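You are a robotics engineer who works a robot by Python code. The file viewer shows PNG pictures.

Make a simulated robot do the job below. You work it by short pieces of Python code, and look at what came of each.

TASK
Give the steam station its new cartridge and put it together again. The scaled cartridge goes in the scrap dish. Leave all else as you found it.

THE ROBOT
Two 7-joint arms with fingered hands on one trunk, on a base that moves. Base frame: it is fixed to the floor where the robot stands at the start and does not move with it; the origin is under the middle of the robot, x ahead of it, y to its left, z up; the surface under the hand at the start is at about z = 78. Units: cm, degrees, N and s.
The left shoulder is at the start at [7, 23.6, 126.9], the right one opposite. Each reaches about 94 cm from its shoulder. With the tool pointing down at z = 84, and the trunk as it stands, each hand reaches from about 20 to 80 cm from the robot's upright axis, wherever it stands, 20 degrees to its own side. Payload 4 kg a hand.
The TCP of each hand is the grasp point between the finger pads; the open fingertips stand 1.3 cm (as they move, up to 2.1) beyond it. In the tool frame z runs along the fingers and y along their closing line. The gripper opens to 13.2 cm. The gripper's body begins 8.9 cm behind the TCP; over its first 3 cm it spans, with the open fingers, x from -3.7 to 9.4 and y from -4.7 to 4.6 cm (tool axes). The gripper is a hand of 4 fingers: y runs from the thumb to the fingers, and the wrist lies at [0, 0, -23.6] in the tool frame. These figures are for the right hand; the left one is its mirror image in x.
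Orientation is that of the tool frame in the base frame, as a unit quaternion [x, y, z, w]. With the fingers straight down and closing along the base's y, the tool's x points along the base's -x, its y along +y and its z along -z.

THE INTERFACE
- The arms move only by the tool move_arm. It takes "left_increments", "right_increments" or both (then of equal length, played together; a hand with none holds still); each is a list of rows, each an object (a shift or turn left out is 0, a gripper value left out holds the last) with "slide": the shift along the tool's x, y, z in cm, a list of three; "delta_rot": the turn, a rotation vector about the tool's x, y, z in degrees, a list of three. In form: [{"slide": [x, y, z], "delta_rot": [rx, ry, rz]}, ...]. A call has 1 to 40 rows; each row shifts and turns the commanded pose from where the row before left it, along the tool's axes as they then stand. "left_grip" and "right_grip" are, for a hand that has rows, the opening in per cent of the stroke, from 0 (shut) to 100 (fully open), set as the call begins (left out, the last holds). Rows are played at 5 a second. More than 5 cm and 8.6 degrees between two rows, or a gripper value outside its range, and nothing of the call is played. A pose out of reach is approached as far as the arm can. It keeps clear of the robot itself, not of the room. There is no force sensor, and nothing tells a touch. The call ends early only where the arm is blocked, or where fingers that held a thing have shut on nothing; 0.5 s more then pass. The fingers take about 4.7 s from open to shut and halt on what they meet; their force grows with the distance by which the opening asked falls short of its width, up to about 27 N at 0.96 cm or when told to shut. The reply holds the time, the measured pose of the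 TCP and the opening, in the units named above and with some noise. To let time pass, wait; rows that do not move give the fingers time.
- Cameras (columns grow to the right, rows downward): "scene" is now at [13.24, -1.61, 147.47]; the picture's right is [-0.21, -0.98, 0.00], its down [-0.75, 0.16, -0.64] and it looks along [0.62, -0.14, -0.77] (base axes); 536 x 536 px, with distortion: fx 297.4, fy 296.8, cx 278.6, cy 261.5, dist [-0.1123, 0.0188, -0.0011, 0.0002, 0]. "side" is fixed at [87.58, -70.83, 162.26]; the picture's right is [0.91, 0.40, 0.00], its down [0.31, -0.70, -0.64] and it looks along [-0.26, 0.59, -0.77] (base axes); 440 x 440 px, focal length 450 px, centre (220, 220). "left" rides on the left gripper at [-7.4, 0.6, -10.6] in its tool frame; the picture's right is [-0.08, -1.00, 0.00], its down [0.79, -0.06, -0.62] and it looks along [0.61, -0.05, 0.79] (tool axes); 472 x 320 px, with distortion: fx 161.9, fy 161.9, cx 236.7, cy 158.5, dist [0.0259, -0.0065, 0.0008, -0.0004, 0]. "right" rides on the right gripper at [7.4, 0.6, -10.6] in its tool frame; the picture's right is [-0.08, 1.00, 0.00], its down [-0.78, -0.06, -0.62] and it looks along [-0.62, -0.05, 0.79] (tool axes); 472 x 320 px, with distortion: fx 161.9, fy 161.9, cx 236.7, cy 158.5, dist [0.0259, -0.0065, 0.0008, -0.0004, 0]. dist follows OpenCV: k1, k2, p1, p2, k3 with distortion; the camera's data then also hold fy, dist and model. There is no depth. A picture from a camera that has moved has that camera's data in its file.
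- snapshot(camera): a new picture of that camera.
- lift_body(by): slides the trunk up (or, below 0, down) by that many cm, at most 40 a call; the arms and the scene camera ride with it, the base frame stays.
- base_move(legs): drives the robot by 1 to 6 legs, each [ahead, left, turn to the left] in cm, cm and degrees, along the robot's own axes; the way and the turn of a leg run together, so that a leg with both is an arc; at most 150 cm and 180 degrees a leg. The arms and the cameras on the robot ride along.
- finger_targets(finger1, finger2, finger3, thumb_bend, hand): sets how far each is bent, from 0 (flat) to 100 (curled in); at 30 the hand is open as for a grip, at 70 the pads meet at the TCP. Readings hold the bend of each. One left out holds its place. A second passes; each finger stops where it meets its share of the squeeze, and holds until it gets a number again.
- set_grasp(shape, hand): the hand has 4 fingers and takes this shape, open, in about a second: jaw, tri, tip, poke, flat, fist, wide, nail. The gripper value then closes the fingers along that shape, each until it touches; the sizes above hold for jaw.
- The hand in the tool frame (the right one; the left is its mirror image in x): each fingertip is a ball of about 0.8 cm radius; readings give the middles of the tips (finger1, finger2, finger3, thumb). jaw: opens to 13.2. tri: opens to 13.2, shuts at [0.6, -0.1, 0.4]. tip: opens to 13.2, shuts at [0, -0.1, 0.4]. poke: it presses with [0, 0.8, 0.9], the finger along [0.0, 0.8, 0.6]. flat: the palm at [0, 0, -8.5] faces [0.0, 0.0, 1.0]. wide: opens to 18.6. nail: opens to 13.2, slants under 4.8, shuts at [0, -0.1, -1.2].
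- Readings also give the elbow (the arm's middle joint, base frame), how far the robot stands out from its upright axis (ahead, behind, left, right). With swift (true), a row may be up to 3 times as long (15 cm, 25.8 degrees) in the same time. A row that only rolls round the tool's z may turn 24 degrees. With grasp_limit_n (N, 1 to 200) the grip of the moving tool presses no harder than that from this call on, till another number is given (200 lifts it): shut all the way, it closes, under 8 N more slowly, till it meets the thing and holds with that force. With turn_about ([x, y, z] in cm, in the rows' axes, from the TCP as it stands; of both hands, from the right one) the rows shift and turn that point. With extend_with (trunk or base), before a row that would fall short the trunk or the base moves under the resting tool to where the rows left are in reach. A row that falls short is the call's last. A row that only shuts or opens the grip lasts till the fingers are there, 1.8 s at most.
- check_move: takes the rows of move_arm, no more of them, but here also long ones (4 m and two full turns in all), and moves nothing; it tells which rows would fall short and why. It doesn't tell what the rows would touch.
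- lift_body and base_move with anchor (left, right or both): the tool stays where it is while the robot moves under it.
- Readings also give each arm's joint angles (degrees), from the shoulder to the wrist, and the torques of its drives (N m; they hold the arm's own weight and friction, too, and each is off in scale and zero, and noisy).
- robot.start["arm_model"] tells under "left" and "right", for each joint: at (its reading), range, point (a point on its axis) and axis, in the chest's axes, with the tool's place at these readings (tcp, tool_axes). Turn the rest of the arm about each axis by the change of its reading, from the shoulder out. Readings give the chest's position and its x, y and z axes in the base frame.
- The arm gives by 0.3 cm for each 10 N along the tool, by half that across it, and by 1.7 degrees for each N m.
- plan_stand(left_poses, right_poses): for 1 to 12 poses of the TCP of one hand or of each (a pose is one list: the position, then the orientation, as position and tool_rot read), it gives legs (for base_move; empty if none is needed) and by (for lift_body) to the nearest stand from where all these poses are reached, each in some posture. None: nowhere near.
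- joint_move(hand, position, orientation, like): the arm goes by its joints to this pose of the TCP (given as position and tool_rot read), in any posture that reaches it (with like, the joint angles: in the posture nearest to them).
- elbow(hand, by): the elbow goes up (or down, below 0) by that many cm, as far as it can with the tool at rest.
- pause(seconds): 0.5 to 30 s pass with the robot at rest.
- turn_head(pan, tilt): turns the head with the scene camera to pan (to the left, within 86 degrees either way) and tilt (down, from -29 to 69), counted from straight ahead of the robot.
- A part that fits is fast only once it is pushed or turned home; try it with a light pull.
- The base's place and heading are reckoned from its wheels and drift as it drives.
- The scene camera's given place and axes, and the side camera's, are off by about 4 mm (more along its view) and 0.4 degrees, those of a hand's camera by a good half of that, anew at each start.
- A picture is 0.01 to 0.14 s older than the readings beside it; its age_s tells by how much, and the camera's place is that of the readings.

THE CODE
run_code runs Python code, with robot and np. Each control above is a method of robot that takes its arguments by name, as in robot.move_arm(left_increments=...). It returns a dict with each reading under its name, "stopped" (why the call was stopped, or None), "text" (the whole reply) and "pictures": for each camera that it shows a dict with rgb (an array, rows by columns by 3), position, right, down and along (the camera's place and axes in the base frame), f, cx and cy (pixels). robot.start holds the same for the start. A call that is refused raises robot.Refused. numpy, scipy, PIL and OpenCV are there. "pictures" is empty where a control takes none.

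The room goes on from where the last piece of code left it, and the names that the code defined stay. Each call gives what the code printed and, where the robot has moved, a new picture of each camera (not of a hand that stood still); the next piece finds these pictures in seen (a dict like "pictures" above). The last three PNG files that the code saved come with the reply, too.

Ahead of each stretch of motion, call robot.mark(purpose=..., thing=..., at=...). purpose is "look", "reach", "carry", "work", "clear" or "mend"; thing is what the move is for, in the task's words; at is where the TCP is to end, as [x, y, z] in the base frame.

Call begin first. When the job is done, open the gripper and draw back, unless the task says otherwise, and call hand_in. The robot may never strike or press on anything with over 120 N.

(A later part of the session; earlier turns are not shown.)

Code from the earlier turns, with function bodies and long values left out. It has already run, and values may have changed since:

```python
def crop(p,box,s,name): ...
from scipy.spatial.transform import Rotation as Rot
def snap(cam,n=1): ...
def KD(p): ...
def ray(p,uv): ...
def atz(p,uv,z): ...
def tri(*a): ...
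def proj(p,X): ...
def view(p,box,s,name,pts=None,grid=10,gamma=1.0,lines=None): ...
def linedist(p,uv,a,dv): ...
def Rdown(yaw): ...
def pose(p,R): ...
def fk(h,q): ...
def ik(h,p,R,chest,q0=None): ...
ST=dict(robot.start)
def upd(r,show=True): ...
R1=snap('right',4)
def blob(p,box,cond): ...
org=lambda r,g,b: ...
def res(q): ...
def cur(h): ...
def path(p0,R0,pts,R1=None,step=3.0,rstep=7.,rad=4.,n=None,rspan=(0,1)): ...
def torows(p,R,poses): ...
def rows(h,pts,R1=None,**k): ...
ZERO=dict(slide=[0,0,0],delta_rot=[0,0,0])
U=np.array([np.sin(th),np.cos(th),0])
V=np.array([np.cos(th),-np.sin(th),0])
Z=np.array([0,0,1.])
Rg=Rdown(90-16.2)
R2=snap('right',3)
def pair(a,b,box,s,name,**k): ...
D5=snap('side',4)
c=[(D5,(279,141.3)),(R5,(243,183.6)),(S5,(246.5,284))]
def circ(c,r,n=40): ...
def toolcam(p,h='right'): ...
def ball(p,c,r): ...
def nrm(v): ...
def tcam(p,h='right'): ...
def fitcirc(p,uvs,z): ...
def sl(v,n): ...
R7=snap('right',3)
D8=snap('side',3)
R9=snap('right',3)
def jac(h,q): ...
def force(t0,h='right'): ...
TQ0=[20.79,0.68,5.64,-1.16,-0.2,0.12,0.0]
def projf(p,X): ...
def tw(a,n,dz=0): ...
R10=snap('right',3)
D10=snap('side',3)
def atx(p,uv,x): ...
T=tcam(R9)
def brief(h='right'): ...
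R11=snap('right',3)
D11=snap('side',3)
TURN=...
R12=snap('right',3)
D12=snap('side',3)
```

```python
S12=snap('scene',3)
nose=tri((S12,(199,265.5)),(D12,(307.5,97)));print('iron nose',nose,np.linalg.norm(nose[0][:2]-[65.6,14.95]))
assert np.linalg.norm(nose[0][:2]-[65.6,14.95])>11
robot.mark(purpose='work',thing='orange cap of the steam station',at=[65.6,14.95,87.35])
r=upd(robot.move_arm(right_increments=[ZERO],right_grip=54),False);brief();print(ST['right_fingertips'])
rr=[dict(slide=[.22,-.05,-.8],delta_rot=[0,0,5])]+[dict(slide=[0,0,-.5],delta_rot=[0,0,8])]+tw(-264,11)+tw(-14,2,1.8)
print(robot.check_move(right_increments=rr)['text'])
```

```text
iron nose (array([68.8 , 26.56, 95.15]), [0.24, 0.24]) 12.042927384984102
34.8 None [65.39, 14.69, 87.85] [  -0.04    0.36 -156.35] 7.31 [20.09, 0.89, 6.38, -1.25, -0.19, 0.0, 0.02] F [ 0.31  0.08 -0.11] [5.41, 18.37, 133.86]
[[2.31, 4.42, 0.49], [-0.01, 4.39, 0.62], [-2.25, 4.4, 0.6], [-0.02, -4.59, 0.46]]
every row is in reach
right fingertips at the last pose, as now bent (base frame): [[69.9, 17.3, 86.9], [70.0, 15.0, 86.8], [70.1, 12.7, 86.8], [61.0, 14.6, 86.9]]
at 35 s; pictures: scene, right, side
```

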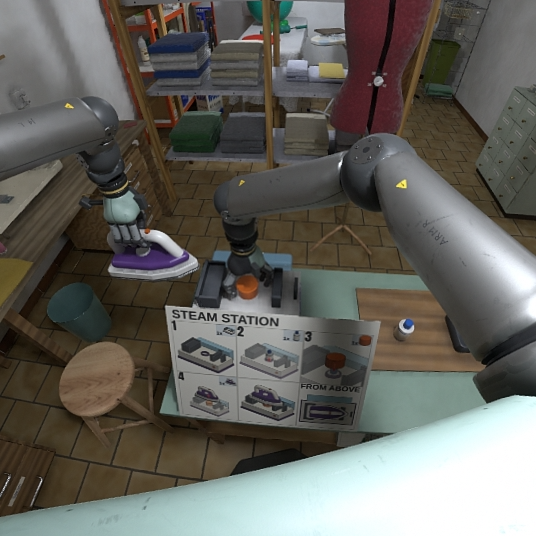

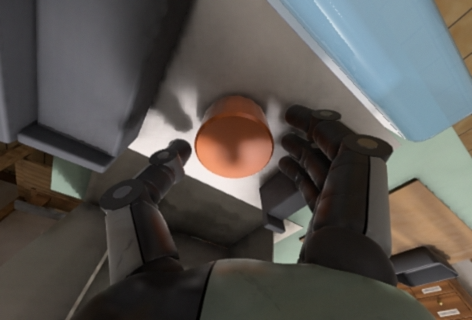

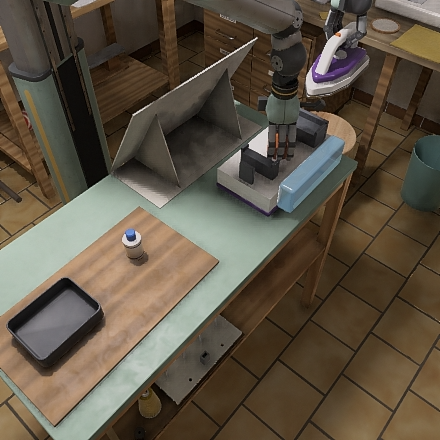

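```python
r=upd(robot.move_arm(right_increments=rr),False);brief()
D13=snap('side',4);R13=snap('right',3)
assert r['stopped'] is None
r=upd(robot.move_arm(right_increments=[ZERO],right_grip=0));brief()
pair(D8,D13,(260,128,298,165),20,'a.png',grid=5);pair(R7,R13,(170,80,320,220),5,'b.png')
```

```text
38.2 None [65.55, 14.81, 87.33] [  0.08  -0.08 -87.25] 7.22 [20.63, -0.21, 6.78, 0.97, -0.05, 0.01, -0.06] F [-0.1   0.86  1.05] [5.35, 18.39, 133.88]
stopped: None t 40.3
left [72.46, 38.67, 103.93] [-0.25  0.05 73.65] open 0.01 bend [72.0, 71.0, 72.0, 72.0] 
   q [106.2, 15.3, -126.4, 59.1, -69.4, 29.3, -62.2] tq [33.26, -2.76, 6.22, -5.4, 0.11, 0.66, -0.01] 
   tips [[-2.31, 0.52, 0.38], [-0.01, 0.7, 0.58], [2.26, 0.36, 0.34], [-0.02, -0.66, 0.24]]
right [65.53, 14.77, 87.28] [  0.16  -0.17 -87.08] open 4.67 bend [58.0, 54.0, 60.0, 54.0] 
   q [79.9, 3.9, -102.7, 54.3, -73.0, -0.9, 138.5] tq [20.91, -0.25, 6.65, 0.9, -0.26, 0.23, -0.12] 
   tips [[2.32, 2.72, 0.56], [-0.02, 3.45, 0.51], [-2.31, 2.59, 0.48], [-0.01, -3.49, 0.27]]
[4.43, 18.2, -0.0] [5.35, 18.38, 133.88]
40.3 None [65.53, 14.77, 87.28] [  0.16  -0.17 -87.08] 4.67 [20.91, -0.25, 6.65, 0.9, -0.26, 0.23, -0.12] F [-1.1   0.74  1.94] [5.35, 18.38, 133.88]
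at 40 s; pictures: scene, right, side, a.png, b.png
```

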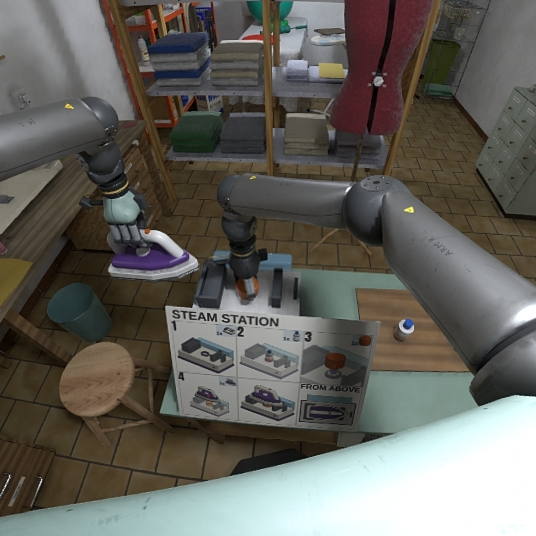

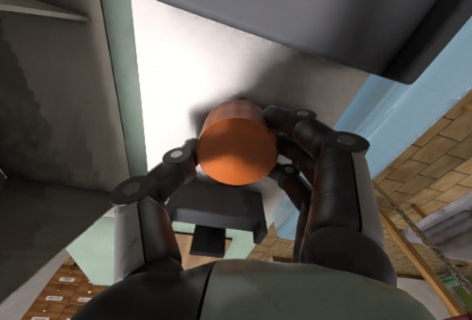

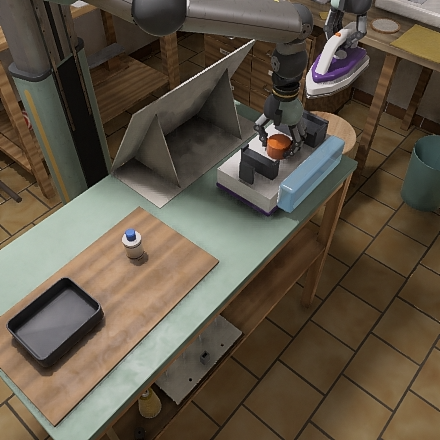

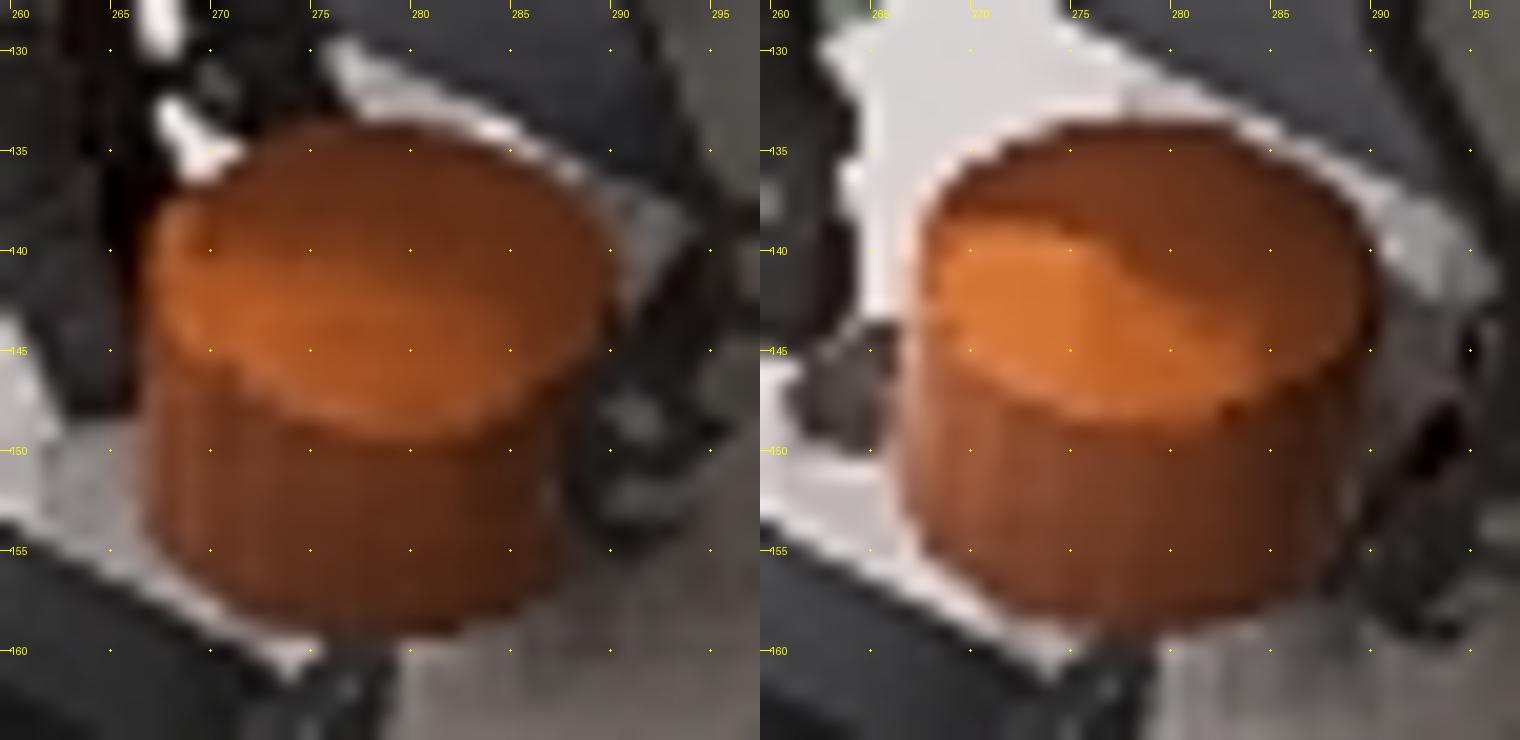

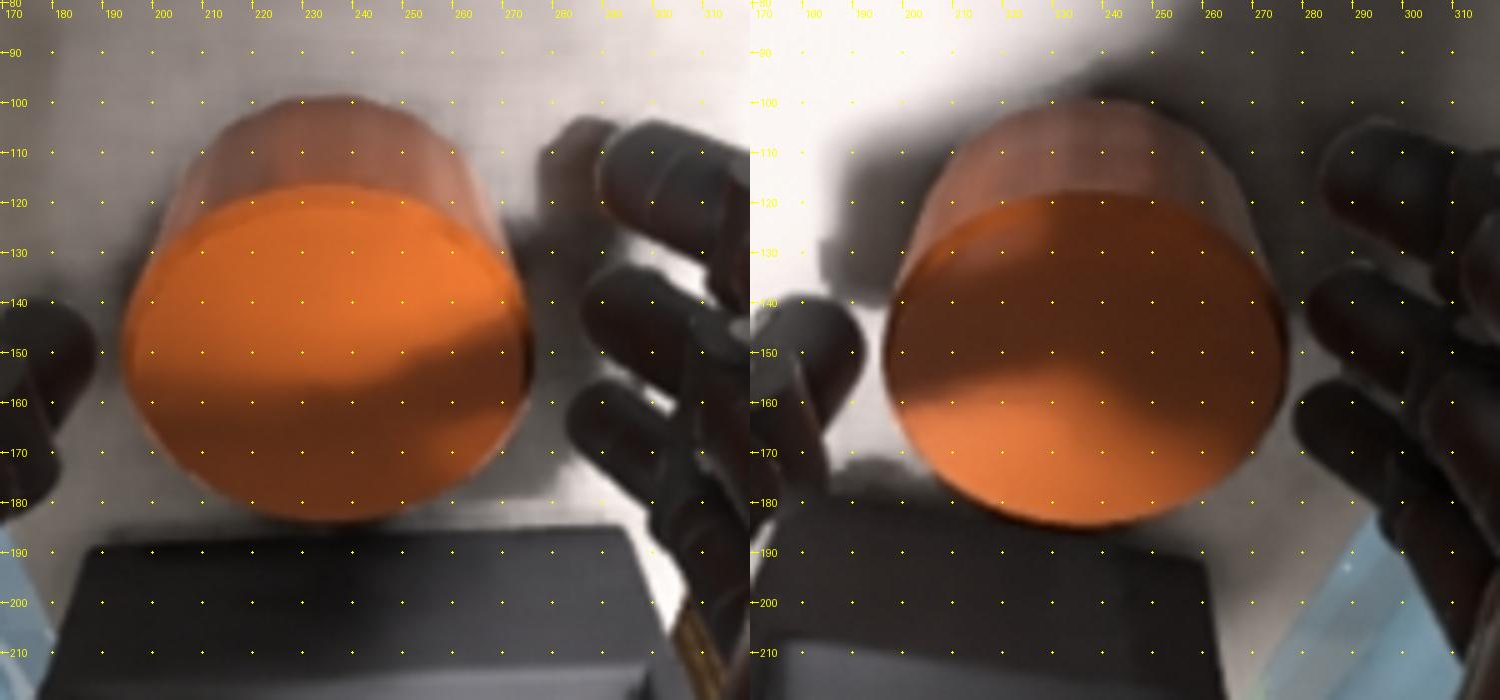

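```python
TQ0=list(ST['right_joint torques']);R14=snap('right',3)
for a,dz,n in[(16,-.5,2),(64,-.05,8),(64,-.05,8),(64,-.05,8),(64,-.05,8)]:
    r=upd(robot.move_arm(right_increments=tw(a,n,dz),turn_about=[.06,0,0]),False);TURN+=a;print(TURN,ST['right_joint angles']);brief()
    if abs(ST['right_joint torques'][6])>.6 or r['stopped'] or force(TQ0)[0][2]<3: break
R15=snap('right',3);D15=snap('side',3)
pair(D8,D15,(260,125,298,165),18,'a.png',grid=5);pair(R14,R15,(170,80,320,220),5,'b.png')
```

```text
146 [82.3, 3.9, -107.6, 56.9, -70.2, 2.4, 126.1]
41.2 None [65.56, 14.77, 87.36] [  0.36  -0.31 -71.2 ] 4.63 [24.37, -2.2, 9.29, 0.96, -0.52, 0.68, -0.11] F [-2.26  0.6   9.39] [5.6, 18.32, 134.0]
210 [88.6, 1.6, -121.3, 60.2, -61.0, 13.2, 69.6]
43.1 None [65.83, 14.8, 87.28] [ 0.24 -0.1  -6.77] 4.63 [25.97, -0.23, 8.43, -0.82, -0.95, 0.8, -0.12] F [-2.82 -1.29 12.44] [5.65, 18.42, 133.94]
274 [91.5, -0.2, -128.0, 61.9, -55.7, 18.0, 10.1]
45.0 None [65.84, 14.99, 87.54] [ 0.05  0.1  57.23] 4.6 [26.51, 2.05, 7.31, -1.54, -1.15, 0.51, -0.14] F [-1.67 -2.83 12.38] [5.65, 18.46, 133.98]
338 [90.9, 0.2, -126.7, 62.0, -56.8, 16.7, -54.3]
46.9 None [65.45, 15.04, 87.58] [ -0.06   0.1  121.18] 4.6 [26.23, 1.97, 7.37, -3.06, -1.03, -0.18, -0.17] F [ 1.1  -3.31 11.  ] [5.61, 18.45, 134.1]
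402 [91.5, 0.7, -127.0, 63.2, -56.3, 16.6, -117.4]
49.0 None [65.47, 14.88, 87.62] [   0.01    0.34 -175.19] 4.6 [29.09, 2.24, 9.1, -3.52, -0.4, -0.26, -0.02] F [ 2.15 -1.64 15.3 ] [5.64, 18.47, 133.99]
at 49 s; pictures: scene, right, side, a.png, b.png
```

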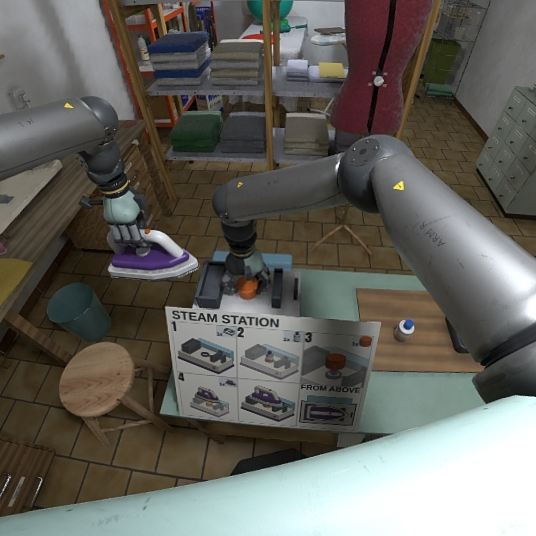

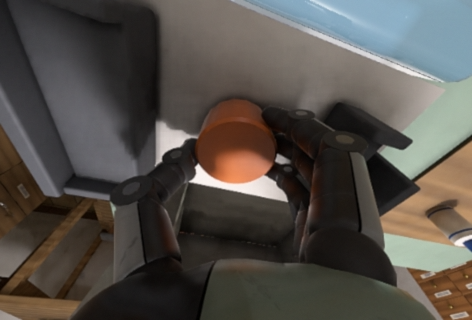

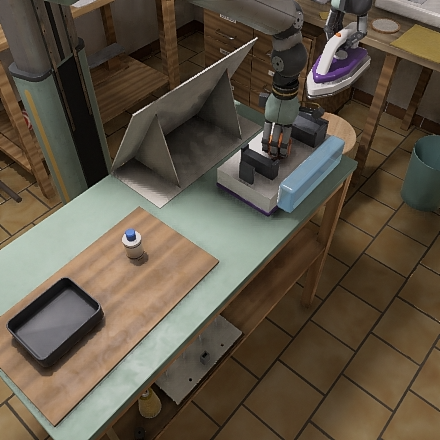

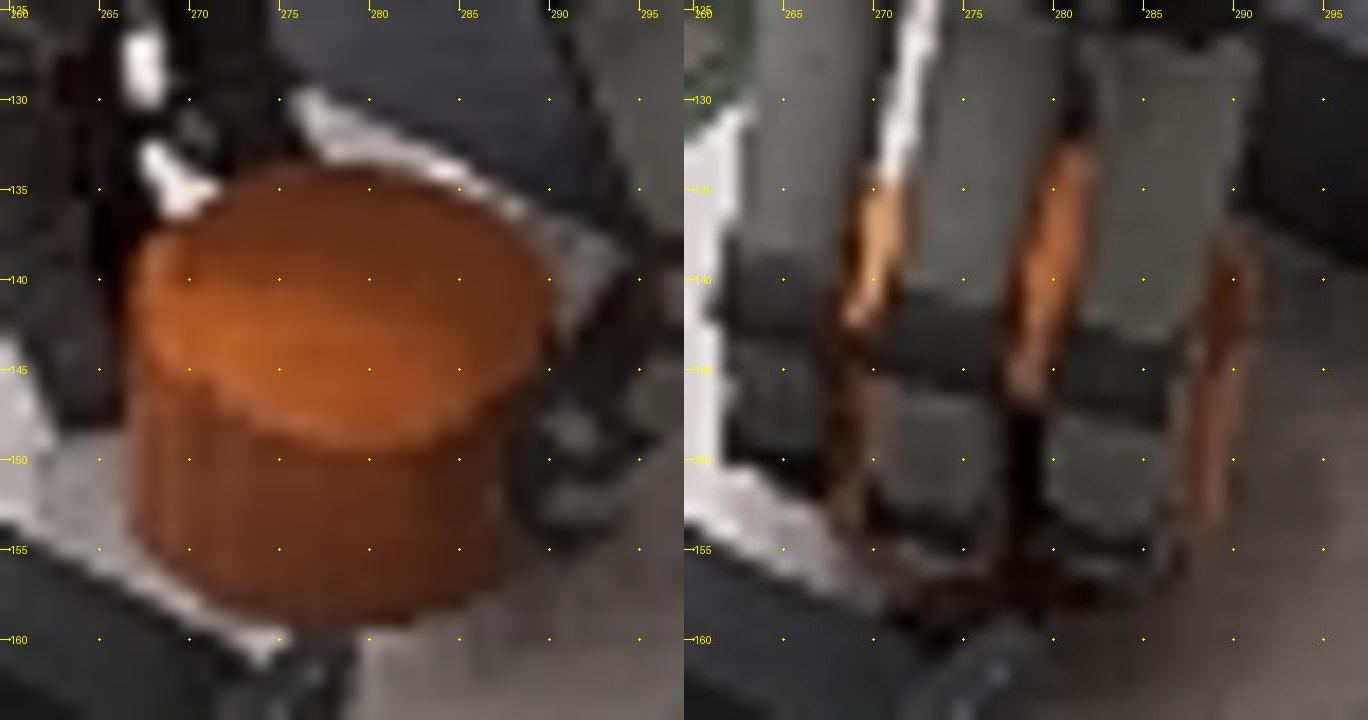

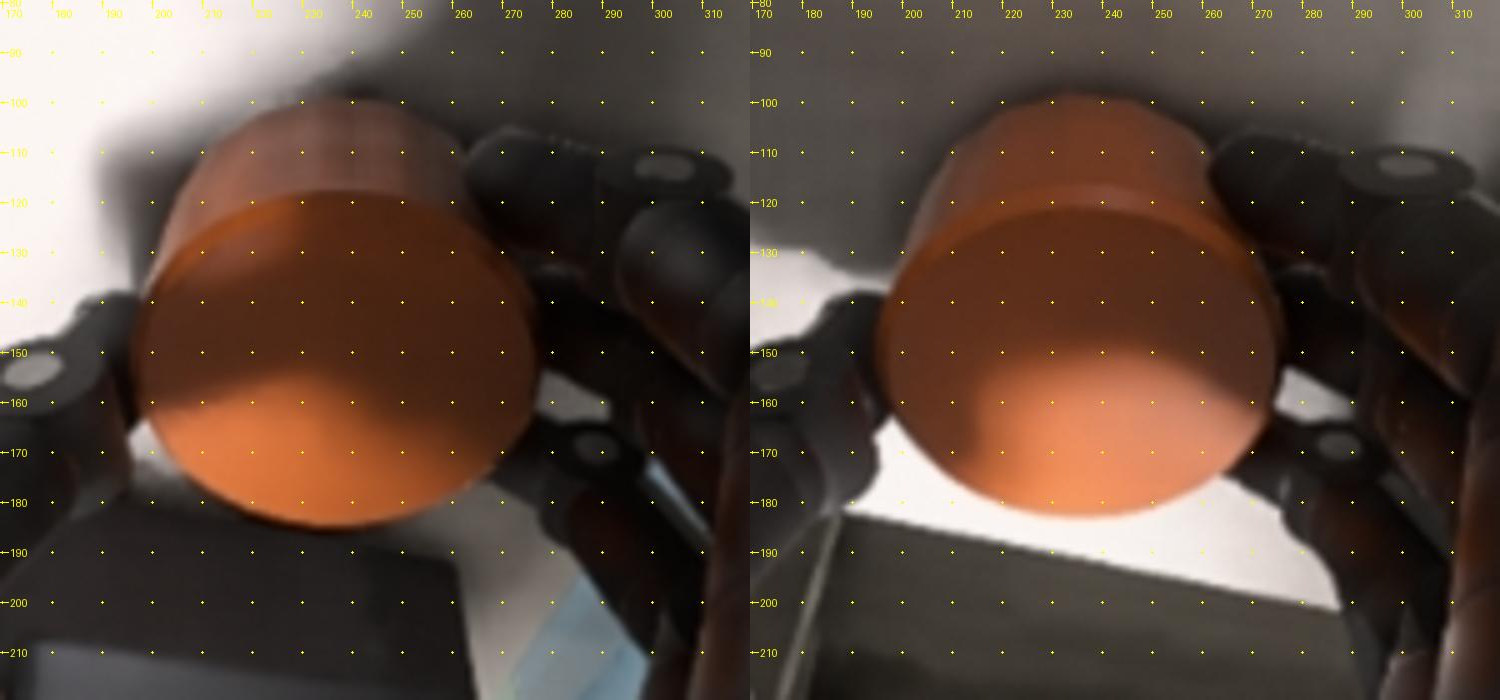

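```python
r=upd(robot.move_arm(right_increments=tw(51,6,0),turn_about=[.06,0,0]),False);TURN+=51;print(TURN,ST['right_joint angles']);brief()
```

```text
453 [95.6, -2.0, -136.4, 65.6, -47.6, 22.2, -161.7]
50.6 None [65.49, 14.76, 87.59] [   0.05    0.1  -124.05] 4.6 [28.43, 1.6, 8.48, -3.9, 0.27, 0.06, -0.1] F [ 2.02  0.75 13.54] [5.65, 18.45, 134.03]
at 51 s; pictures: scene, right, side
```

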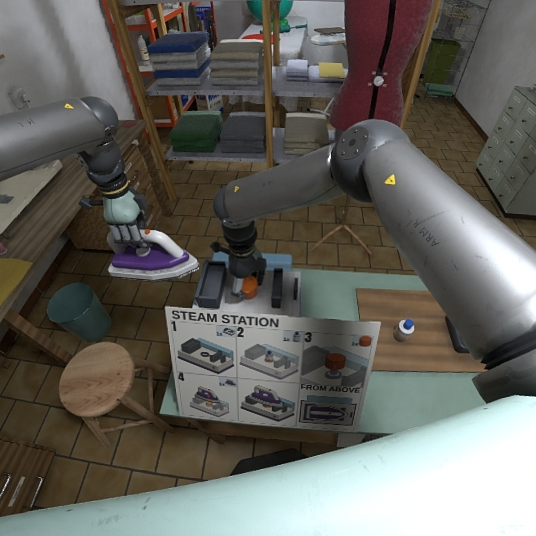

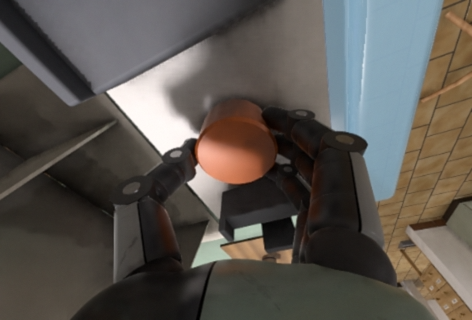

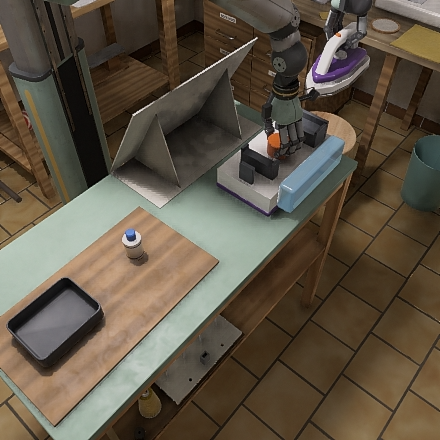

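```python
r=upd(robot.move_arm(right_increments=[ZERO],right_grip=54),False);brief()
rr=tw(-15,2,-1.2)+tw(-294,13)+tw(-14,2,1.63)
r=upd(robot.move_arm(right_increments=rr),False);brief()
D16=snap('side',4);R16=snap('right',3)
assert r['stopped'] is None
r=upd(robot.move_arm(right_increments=[ZERO],right_grip=0),False);brief();print(ST['right_fingertips'])
TQ0=list(ST['right_joint torques']);R17=snap('right',3)
for a,dz,n in[(16,-.5,2),(48,-.04,6),(40,-.03,5),(56,-.04,7),(56,-.04,7),(56,-.04,7),(48,-.04,6)]:
    r=upd(robot.move_arm(right_increments=tw(a,n,dz),turn_about=[.06,0,0]),False);TURN+=a;print(TURN,ST['right_joint angles']);brief()
    if abs(ST['right_joint torques'][6])>.6 or r['stopped'] or force(TQ0)[0][2]<4: break
R18=snap('right',3);D18=snap('side',3)
pair(D8,D16,(260,125,298,165),18,'a.png',grid=5);pair(R17,R18,(170,80,320,220),5,'b.png')
```

```text
52.2 None [65.62, 14.87, 87.95] [   0.11    0.2  -124.05] 7.19 [20.28, 2.12, 5.2, -1.9, -0.16, 0.03, -0.03] F [ 2.03 -0.65 -1.27] [5.36, 18.4, 133.93]
56.0 None [65.68, 14.77, 87.7] [  0.16  -0.   -87.41] 7.16 [20.42, -0.66, 7.2, 0.76, -0.19, 0.04, -0.05] F [ 0.58 -0.01 -0.12] [5.37, 18.38, 133.91]
58.2 None [65.67, 14.8, 87.68] [  0.41   0.07 -87.24] 4.69 [20.73, -0.83, 6.83, 1.0, -0.26, 0.21, -0.03] F [-0.04  0.11  0.05] [5.37, 18.38, 133.91]
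[[2.23, 2.82, 0.46], [-0.04, 3.53, 0.52], [-2.28, 2.64, 0.55], [-0.06, -3.45, 0.3]]
469 [83.0, 4.1, -107.9, 57.4, -70.2, 3.2, 126.4]
59.0 None [65.57, 14.82, 87.75] [  0.39  -0.15 -71.2 ] 4.69 [26.54, -1.05, 10.06, 0.57, -0.04, 0.3, -0.11] F [-0.05  0.71 11.47] [5.45, 18.32, 133.94]
517 [87.9, 2.8, -118.5, 60.7, -62.8, 11.4, 84.4]
60.6 None [65.88, 14.8, 87.78] [  0.58   0.   -22.96] 4.64 [26.28, -1.38, 9.78, -0.09, -0.28, 0.83, -0.12] F [-2.1   0.75 12.55] [5.6, 18.42, 133.9]
557 [91.4, 1.1, -125.9, 62.9, -57.0, 16.1, 49.7]
61.9 None [65.87, 14.95, 87.8] [ 0.16 -0.49 16.91] 4.63 [26.22, -0.89, 9.29, -1.96, -0.57, 0.69, -0.18] F [-1.79 -0.59 13.61] [5.63, 18.43, 133.88]
613 [91.6, 0.6, -126.2, 62.6, -57.3, 16.9, -6.3]
63.7 None [65.74, 15.11, 87.99] [-0.07 -0.09 73.01] 4.6 [26.38, 1.14, 8.25, -1.37, -1.04, 0.51, -0.04] F [-1.73 -2.31 13.01] [5.62, 18.4, 133.88]
669 [91.4, 0.4, -126.4, 62.3, -57.4, 16.9, -62.3]
65.6 None [65.63, 15.09, 87.99] [  0.05   0.15 128.92] 4.6 [26.6, 1.96, 7.39, -2.68, -0.9, -0.25, -0.06] F [ 1.46 -3.1  10.85] [5.58, 18.41, 133.94]
725 [92.3, 1.2, -126.2, 63.7, -57.1, 16.9, -117.9]
68.1 None [65.5, 14.98, 88.64] [  -0.22    0.24 -175.07] 4.6 [20.4, 0.29, 5.76, -1.43, -0.14, 0.13, -0.12] F [ 1.4  -0.41 -1.03] [5.3, 18.32, 133.91]
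at 68 s; pictures: scene, right, side, a.png, b.png
```

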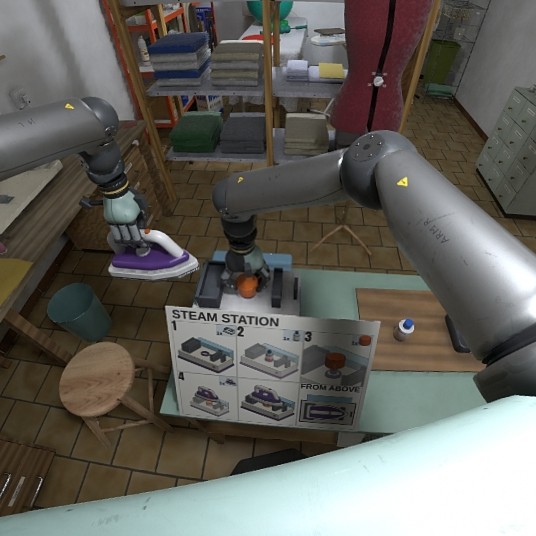

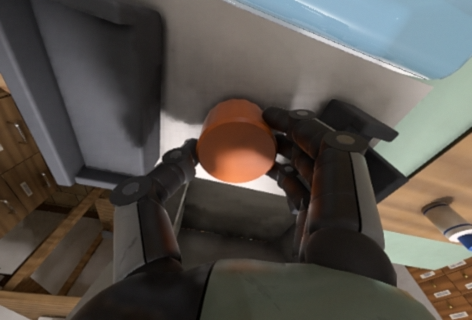

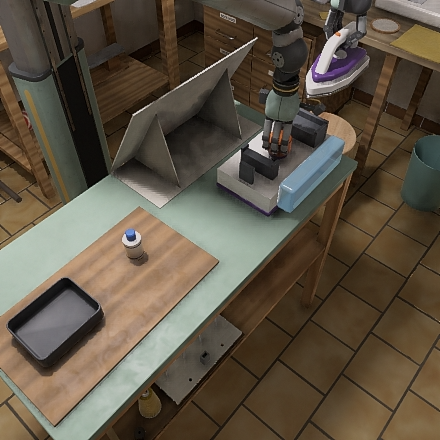

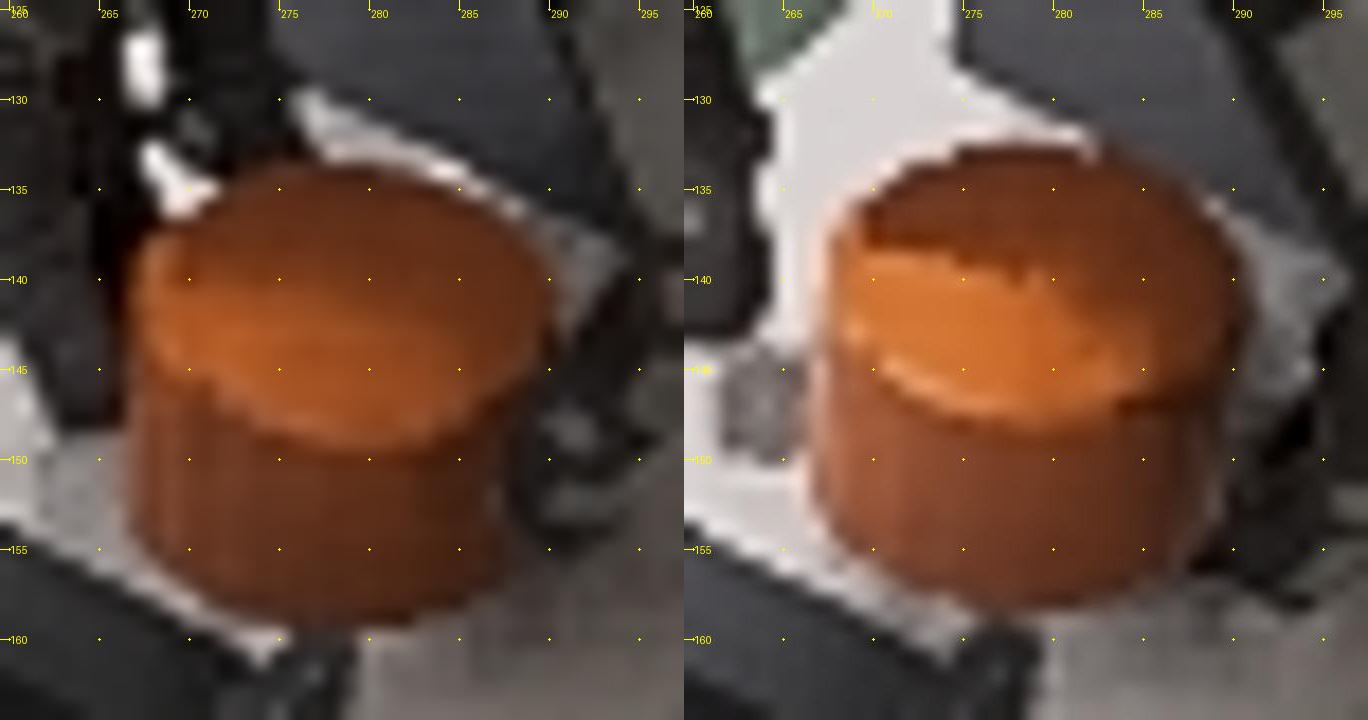

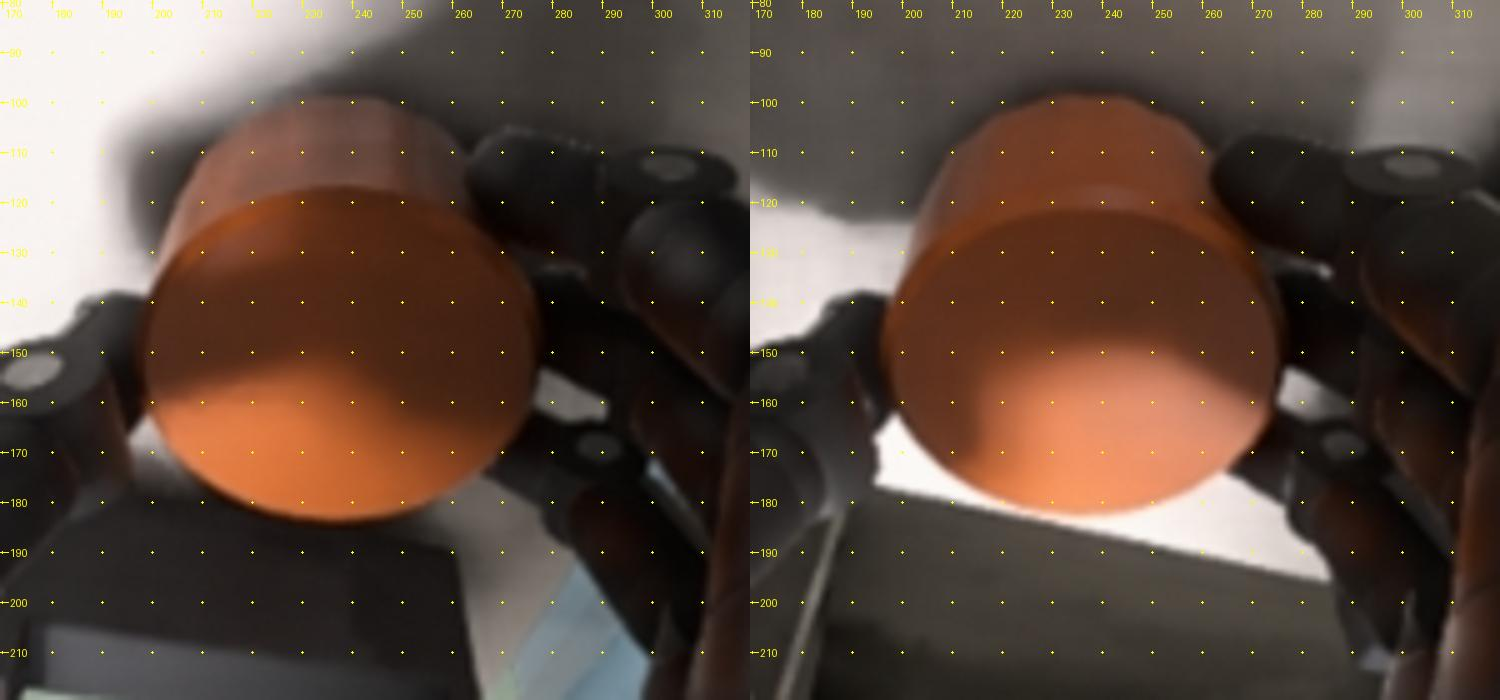

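```python
CAPFREE=cur('right')
PARK=np.array([60.,-8.5,0])
robot.mark(purpose='carry',thing='orange cap of the steam station',at=[60,-8.5,80.6])
p=cur('right')[0]
rr=rows('right',[p+6.8*Z,PARK+95.4*Z,PARK+82*Z],Rg,rad=3.5,step=2.2,rspan=(.1,.85))
r=upd(robot.move_arm(right_increments=rr));brief()
R19=snap('right',4);D19=snap('side',4);S19=snap('scene',4)
view(D19,(200,120,310,240),9,'a.png');view(S19,(215,255,360,335),9,'b.png');view(R19,(130,70,350,270),5,'c.png')
```

```text
stopped: None t 73.2
left [72.64, 38.53, 104.06] [-0.32 -0.05 73.65] open 0.01 bend [72.0, 71.0, 72.0, 72.0] 
   q [106.2, 15.2, -126.7, 59.0, -69.1, 29.4, -62.1] tq [33.31, -1.73, 5.99, -5.13, 0.19, 0.56, -0.1] 
   tips [[-2.26, 0.43, 0.28], [-0.01, 0.7, 0.58], [2.28, 0.4, 0.29], [0.0, -0.48, 0.19]]
right [59.86, -8.62, 81.86] [-0.09  0.07 73.9 ] open 4.6 bend [58.0, 54.0, 60.0, 54.0] 
   q [80.0, 37.4, -112.9, 80.2, -59.9, -3.4, -30.0] tq [18.71, 2.9, 7.64, 1.3, -0.1, 0.05, 0.02] 
   tips [[2.3, 2.74, 0.64], [0.05, 3.4, 0.62], [-2.27, 2.46, 0.65], [-0.06, -3.45, 0.3]]
[4.43, 18.2, -0.0] [5.33, 18.33, 134.11]
73.2 None [59.86, -8.62, 81.86] [-0.09  0.07 73.9 ] 4.6 [18.71, 2.9, 7.64, 1.3, -0.1, 0.05, 0.02] F [ 0.73 -0.24 -1.49] [5.33, 18.33, 134.11]
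at 73 s; pictures: scene, right, side, a.png, b.png, c.png
```

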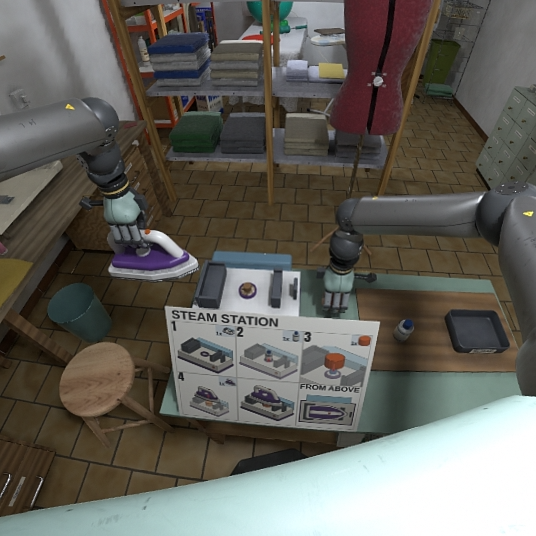

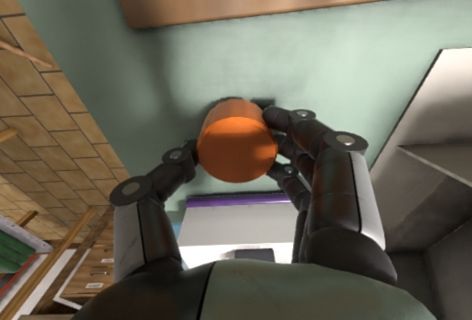

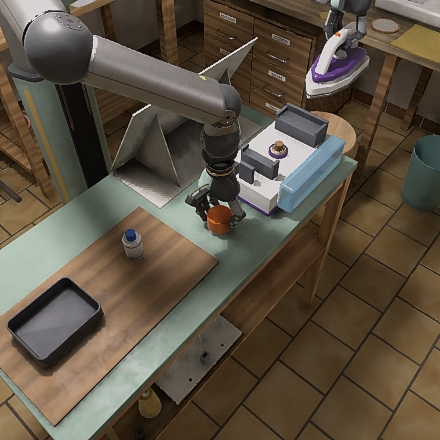

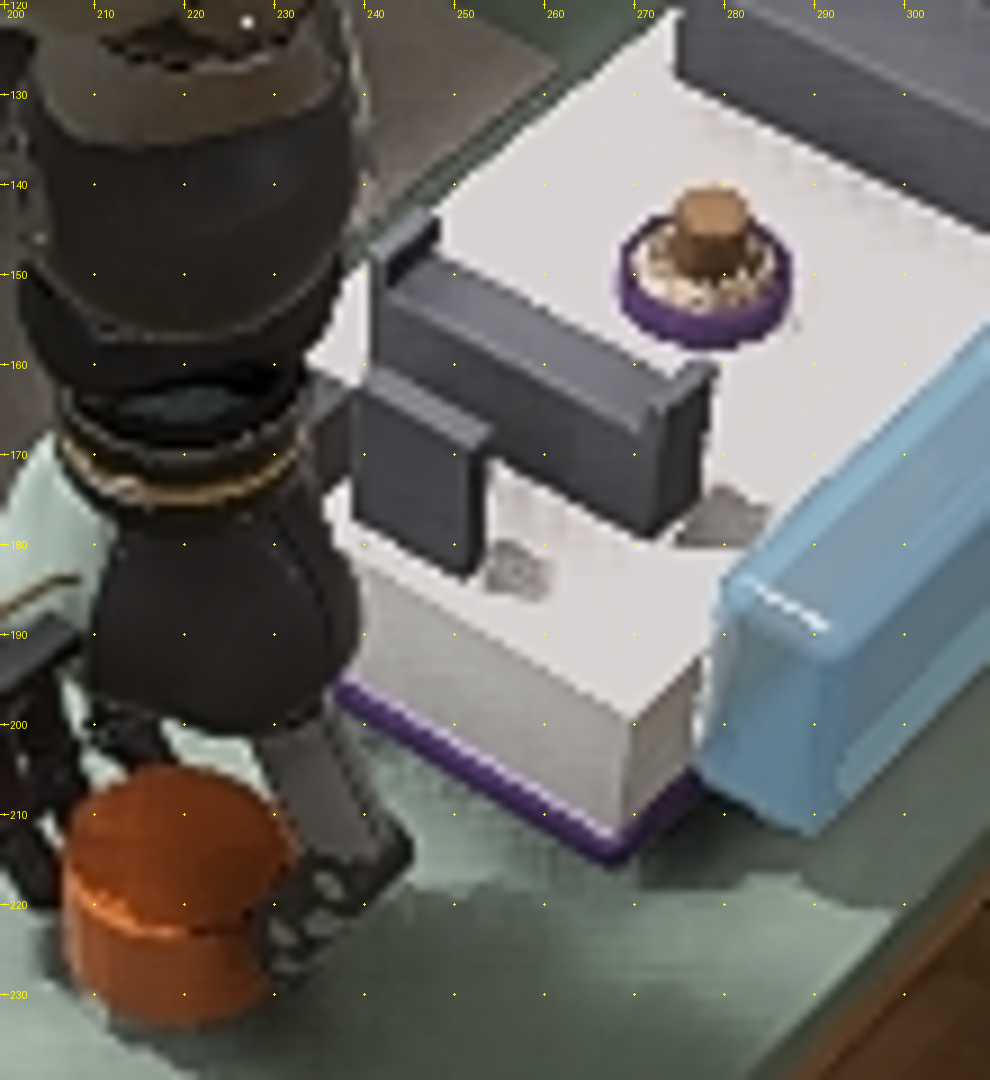

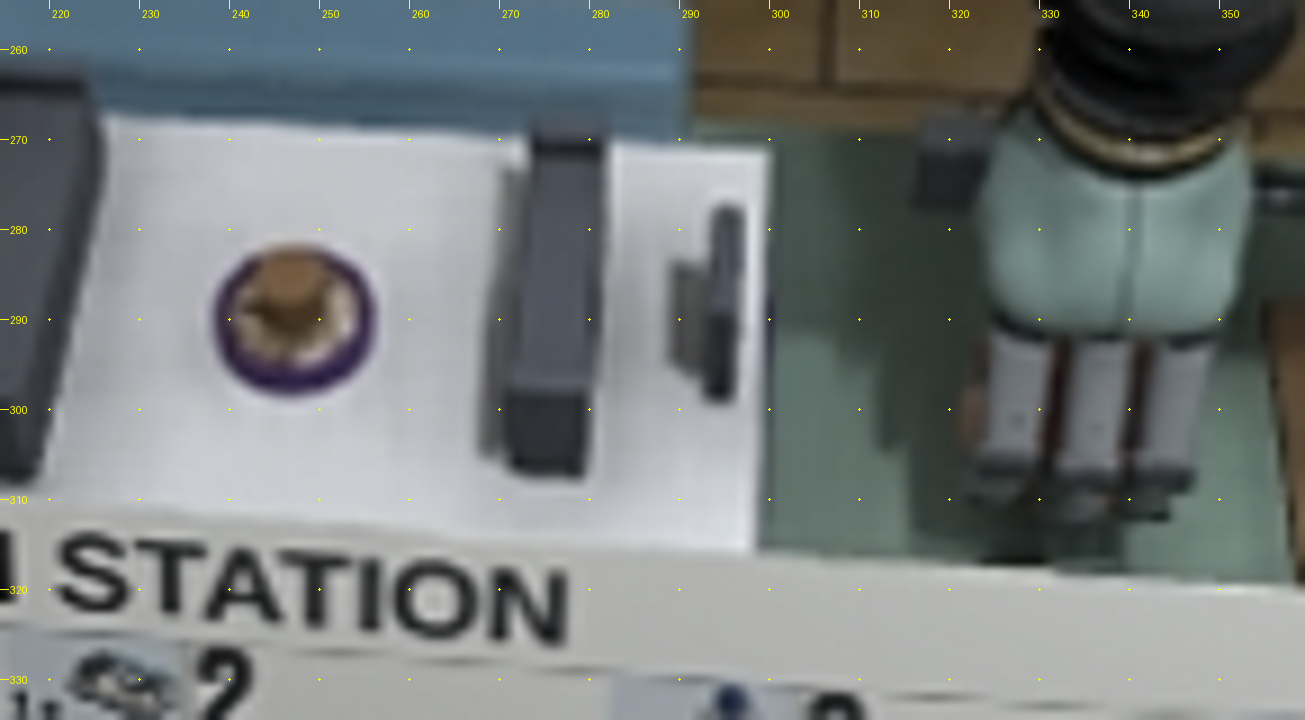

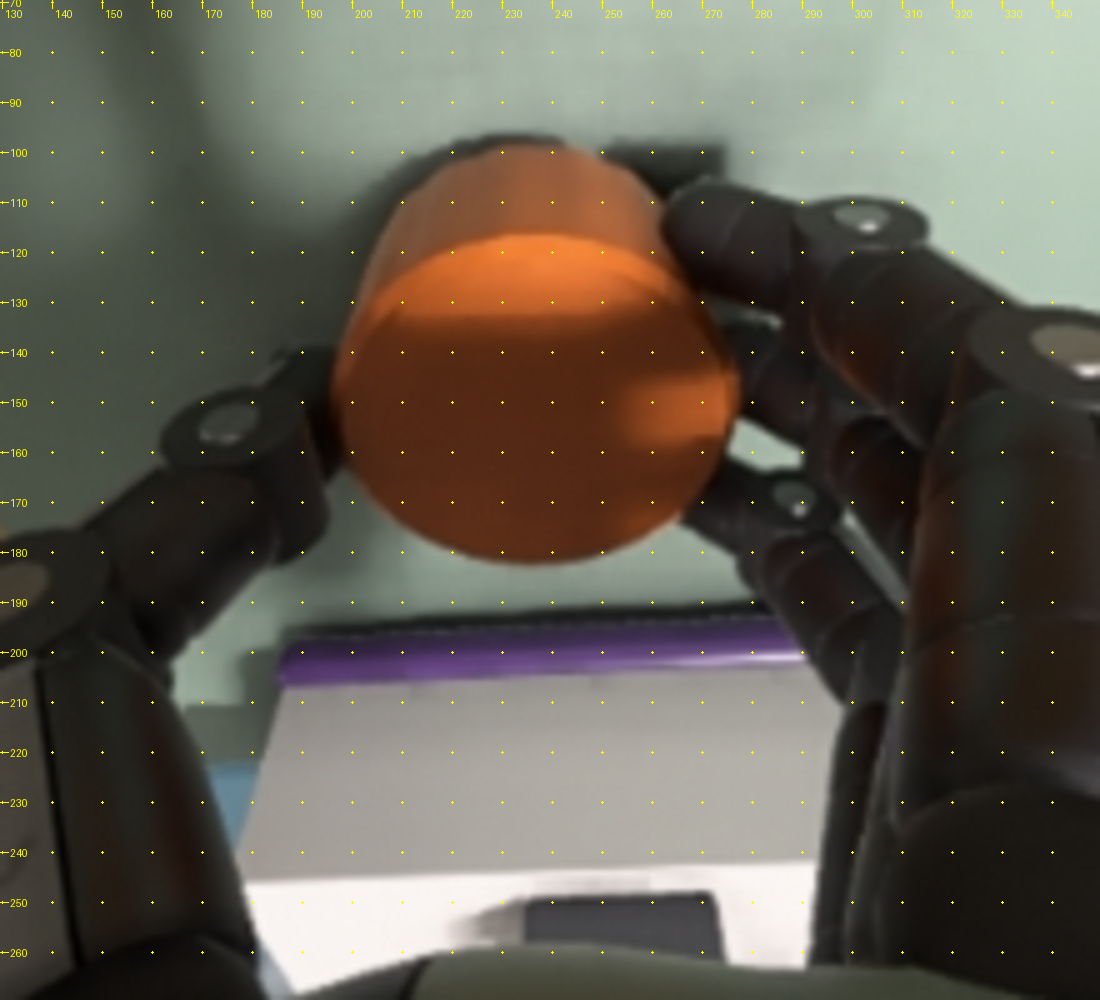

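```python
print('card foot',tri((R19,(441.5,48)),(R2,(310,30)),(R1,(462.5,56))))
print('old knob top',tri((D19,(278.6,143.2)),(S19,(247.2,285))),'cap top was',tri(c[0],c[2]))
TQ0=list(ST['right_joint torques'])
for dz,n in[(1.1,3),(.4,1),(.4,1),(.4,1)]:
    r=upd(robot.move_arm(right_increments=sl([0,0,dz],n)),False);brief()
    if force(TQ0)[0][2]<-3.5: break
```

```text
card foot (array([ 53.84, -11.05, 101.78]), [10.58, 2.15, 10.07])
old knob top (array([65.71, 15.11, 87.75]), [0.06, 0.06]) cap top was (array([65.72, 15.26, 88.26]), [0.07, 0.07])
74.8 None [59.99, -8.61, 80.82] [ 0.    0.   73.74] 4.6 [18.25, 1.52, 7.51, 0.96, -0.3, 0.14, -0.08] F [-0.63 -0.06 -0.04] [5.33, 18.33, 134.11]
75.3 None [59.96, -8.64, 80.52] [ 0.   0.  73.9] 4.6 [17.31, 1.73, 6.87, 0.63, -0.15, 0.14, -0.11] F [-0.15  0.08 -2.85] [5.31, 18.33, 134.12]
75.7 None [60.02, -8.53, 80.47] [ 0.    0.   73.74] 4.6 [14.05, 0.56, 5.55, 0.91, 0.22, 0.14, -0.06] F [  0.71   1.06 -10.44] [5.18, 18.24, 134.15]
at 76 s; pictures: scene, right, side
```

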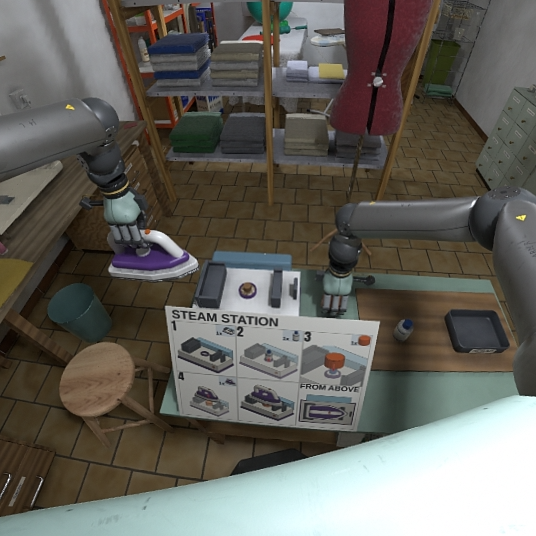

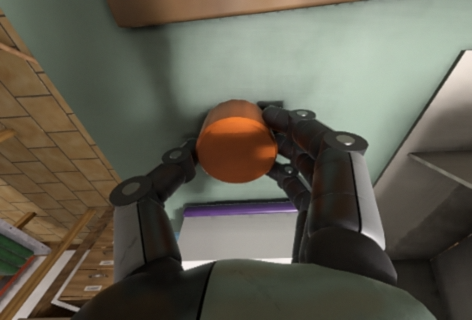

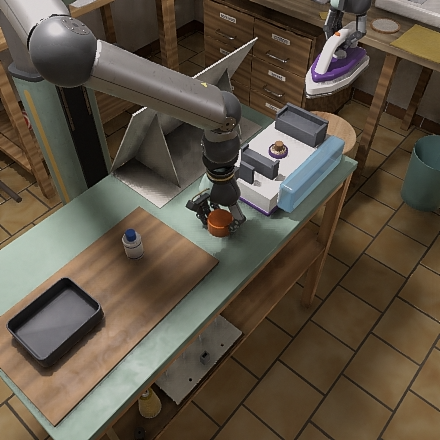

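```python
R20=snap('right',3)
PARK=np.array([59.98,-8.6,80.55]);AX=np.array([65.62,14.93,0])
robot.mark(purpose='clear',thing='orange cap of the steam station',at=[60.5,-7,92])
r=upd(robot.move_arm(right_increments=sl([0,0,-.45],1)+[ZERO]*3,right_grip=56),False);brief()
r=upd(robot.move_arm(right_increments=rows('right',[PARK+6*Z,[60.4,-7.2,93]],Rg)),False);brief()
robot.mark(purpose='reach',thing='scaled cartridge',at=[65.6,14.9,87.6])
r=upd(robot.set_grasp(shape='tip',hand='right'),False)
r=upd(robot.move_arm(right_increments=rows('right',[[61.5,-2,95],AX+95*Z,AX+91.5*Z],Rg,step=2),right_grip=36))
R21=snap('right',4);D21=snap('side',3)
view(R21,(180,70,310,190),9,'a.png',gamma=.8)
```

```text
77.0 None [60.05, -8.5, 80.47] [ 0.   0.  73.9] 7.43 [17.92, 2.37, 6.84, 1.05, -0.16, 0.09, 0.0] F [-0.15 -0.08 -2.08] [5.23, 18.18, 134.09]
78.7 None [60.29, -7.34, 93.02] [-0.09  0.07 73.74] 7.46 [18.13, -0.17, 8.45, 0.81, -0.09, 0.12, -0.11] F [-0.14  0.54  0.69] [5.37, 18.12, 134.22]
stopped: None t 83.1
left [72.54, 38.59, 104.06] [-0.25  0.05 73.65] open 0.02 bend [72.0, 70.0, 72.0, 72.0] 
   q [106.1, 15.3, -126.6, 59.1, -69.0, 29.3, -62.0] tq [33.07, -0.75, 5.97, -4.61, 0.01, 0.57, -0.13] 
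   tips [[-2.26, 0.43, 0.28], [-0.01, 0.7, 0.58], [2.28, 0.4, 0.29], [0.01, -0.52, 0.14]]
right [65.62, 14.92, 91.7] [-0.02  0.16 73.17] open 4.81 bend [2.0, 56.0, 1.0, 55.0] 
   q [90.3, 3.4, -114.9, 62.1, -67.9, 11.3, -12.3] tq [20.14, -0.39, 6.93, -0.75, -0.1, 0.12, -0.11] 
   tips [[2.25, 10.05, -1.01], [0.04, 3.12, 0.48], [-2.35, 10.35, -1.23], [-0.01, -3.31, 0.29]]
[4.43, 18.2, -0.0] [5.33, 18.4, 134.11]
at 83 s; pictures: scene, right, side, a.png
```

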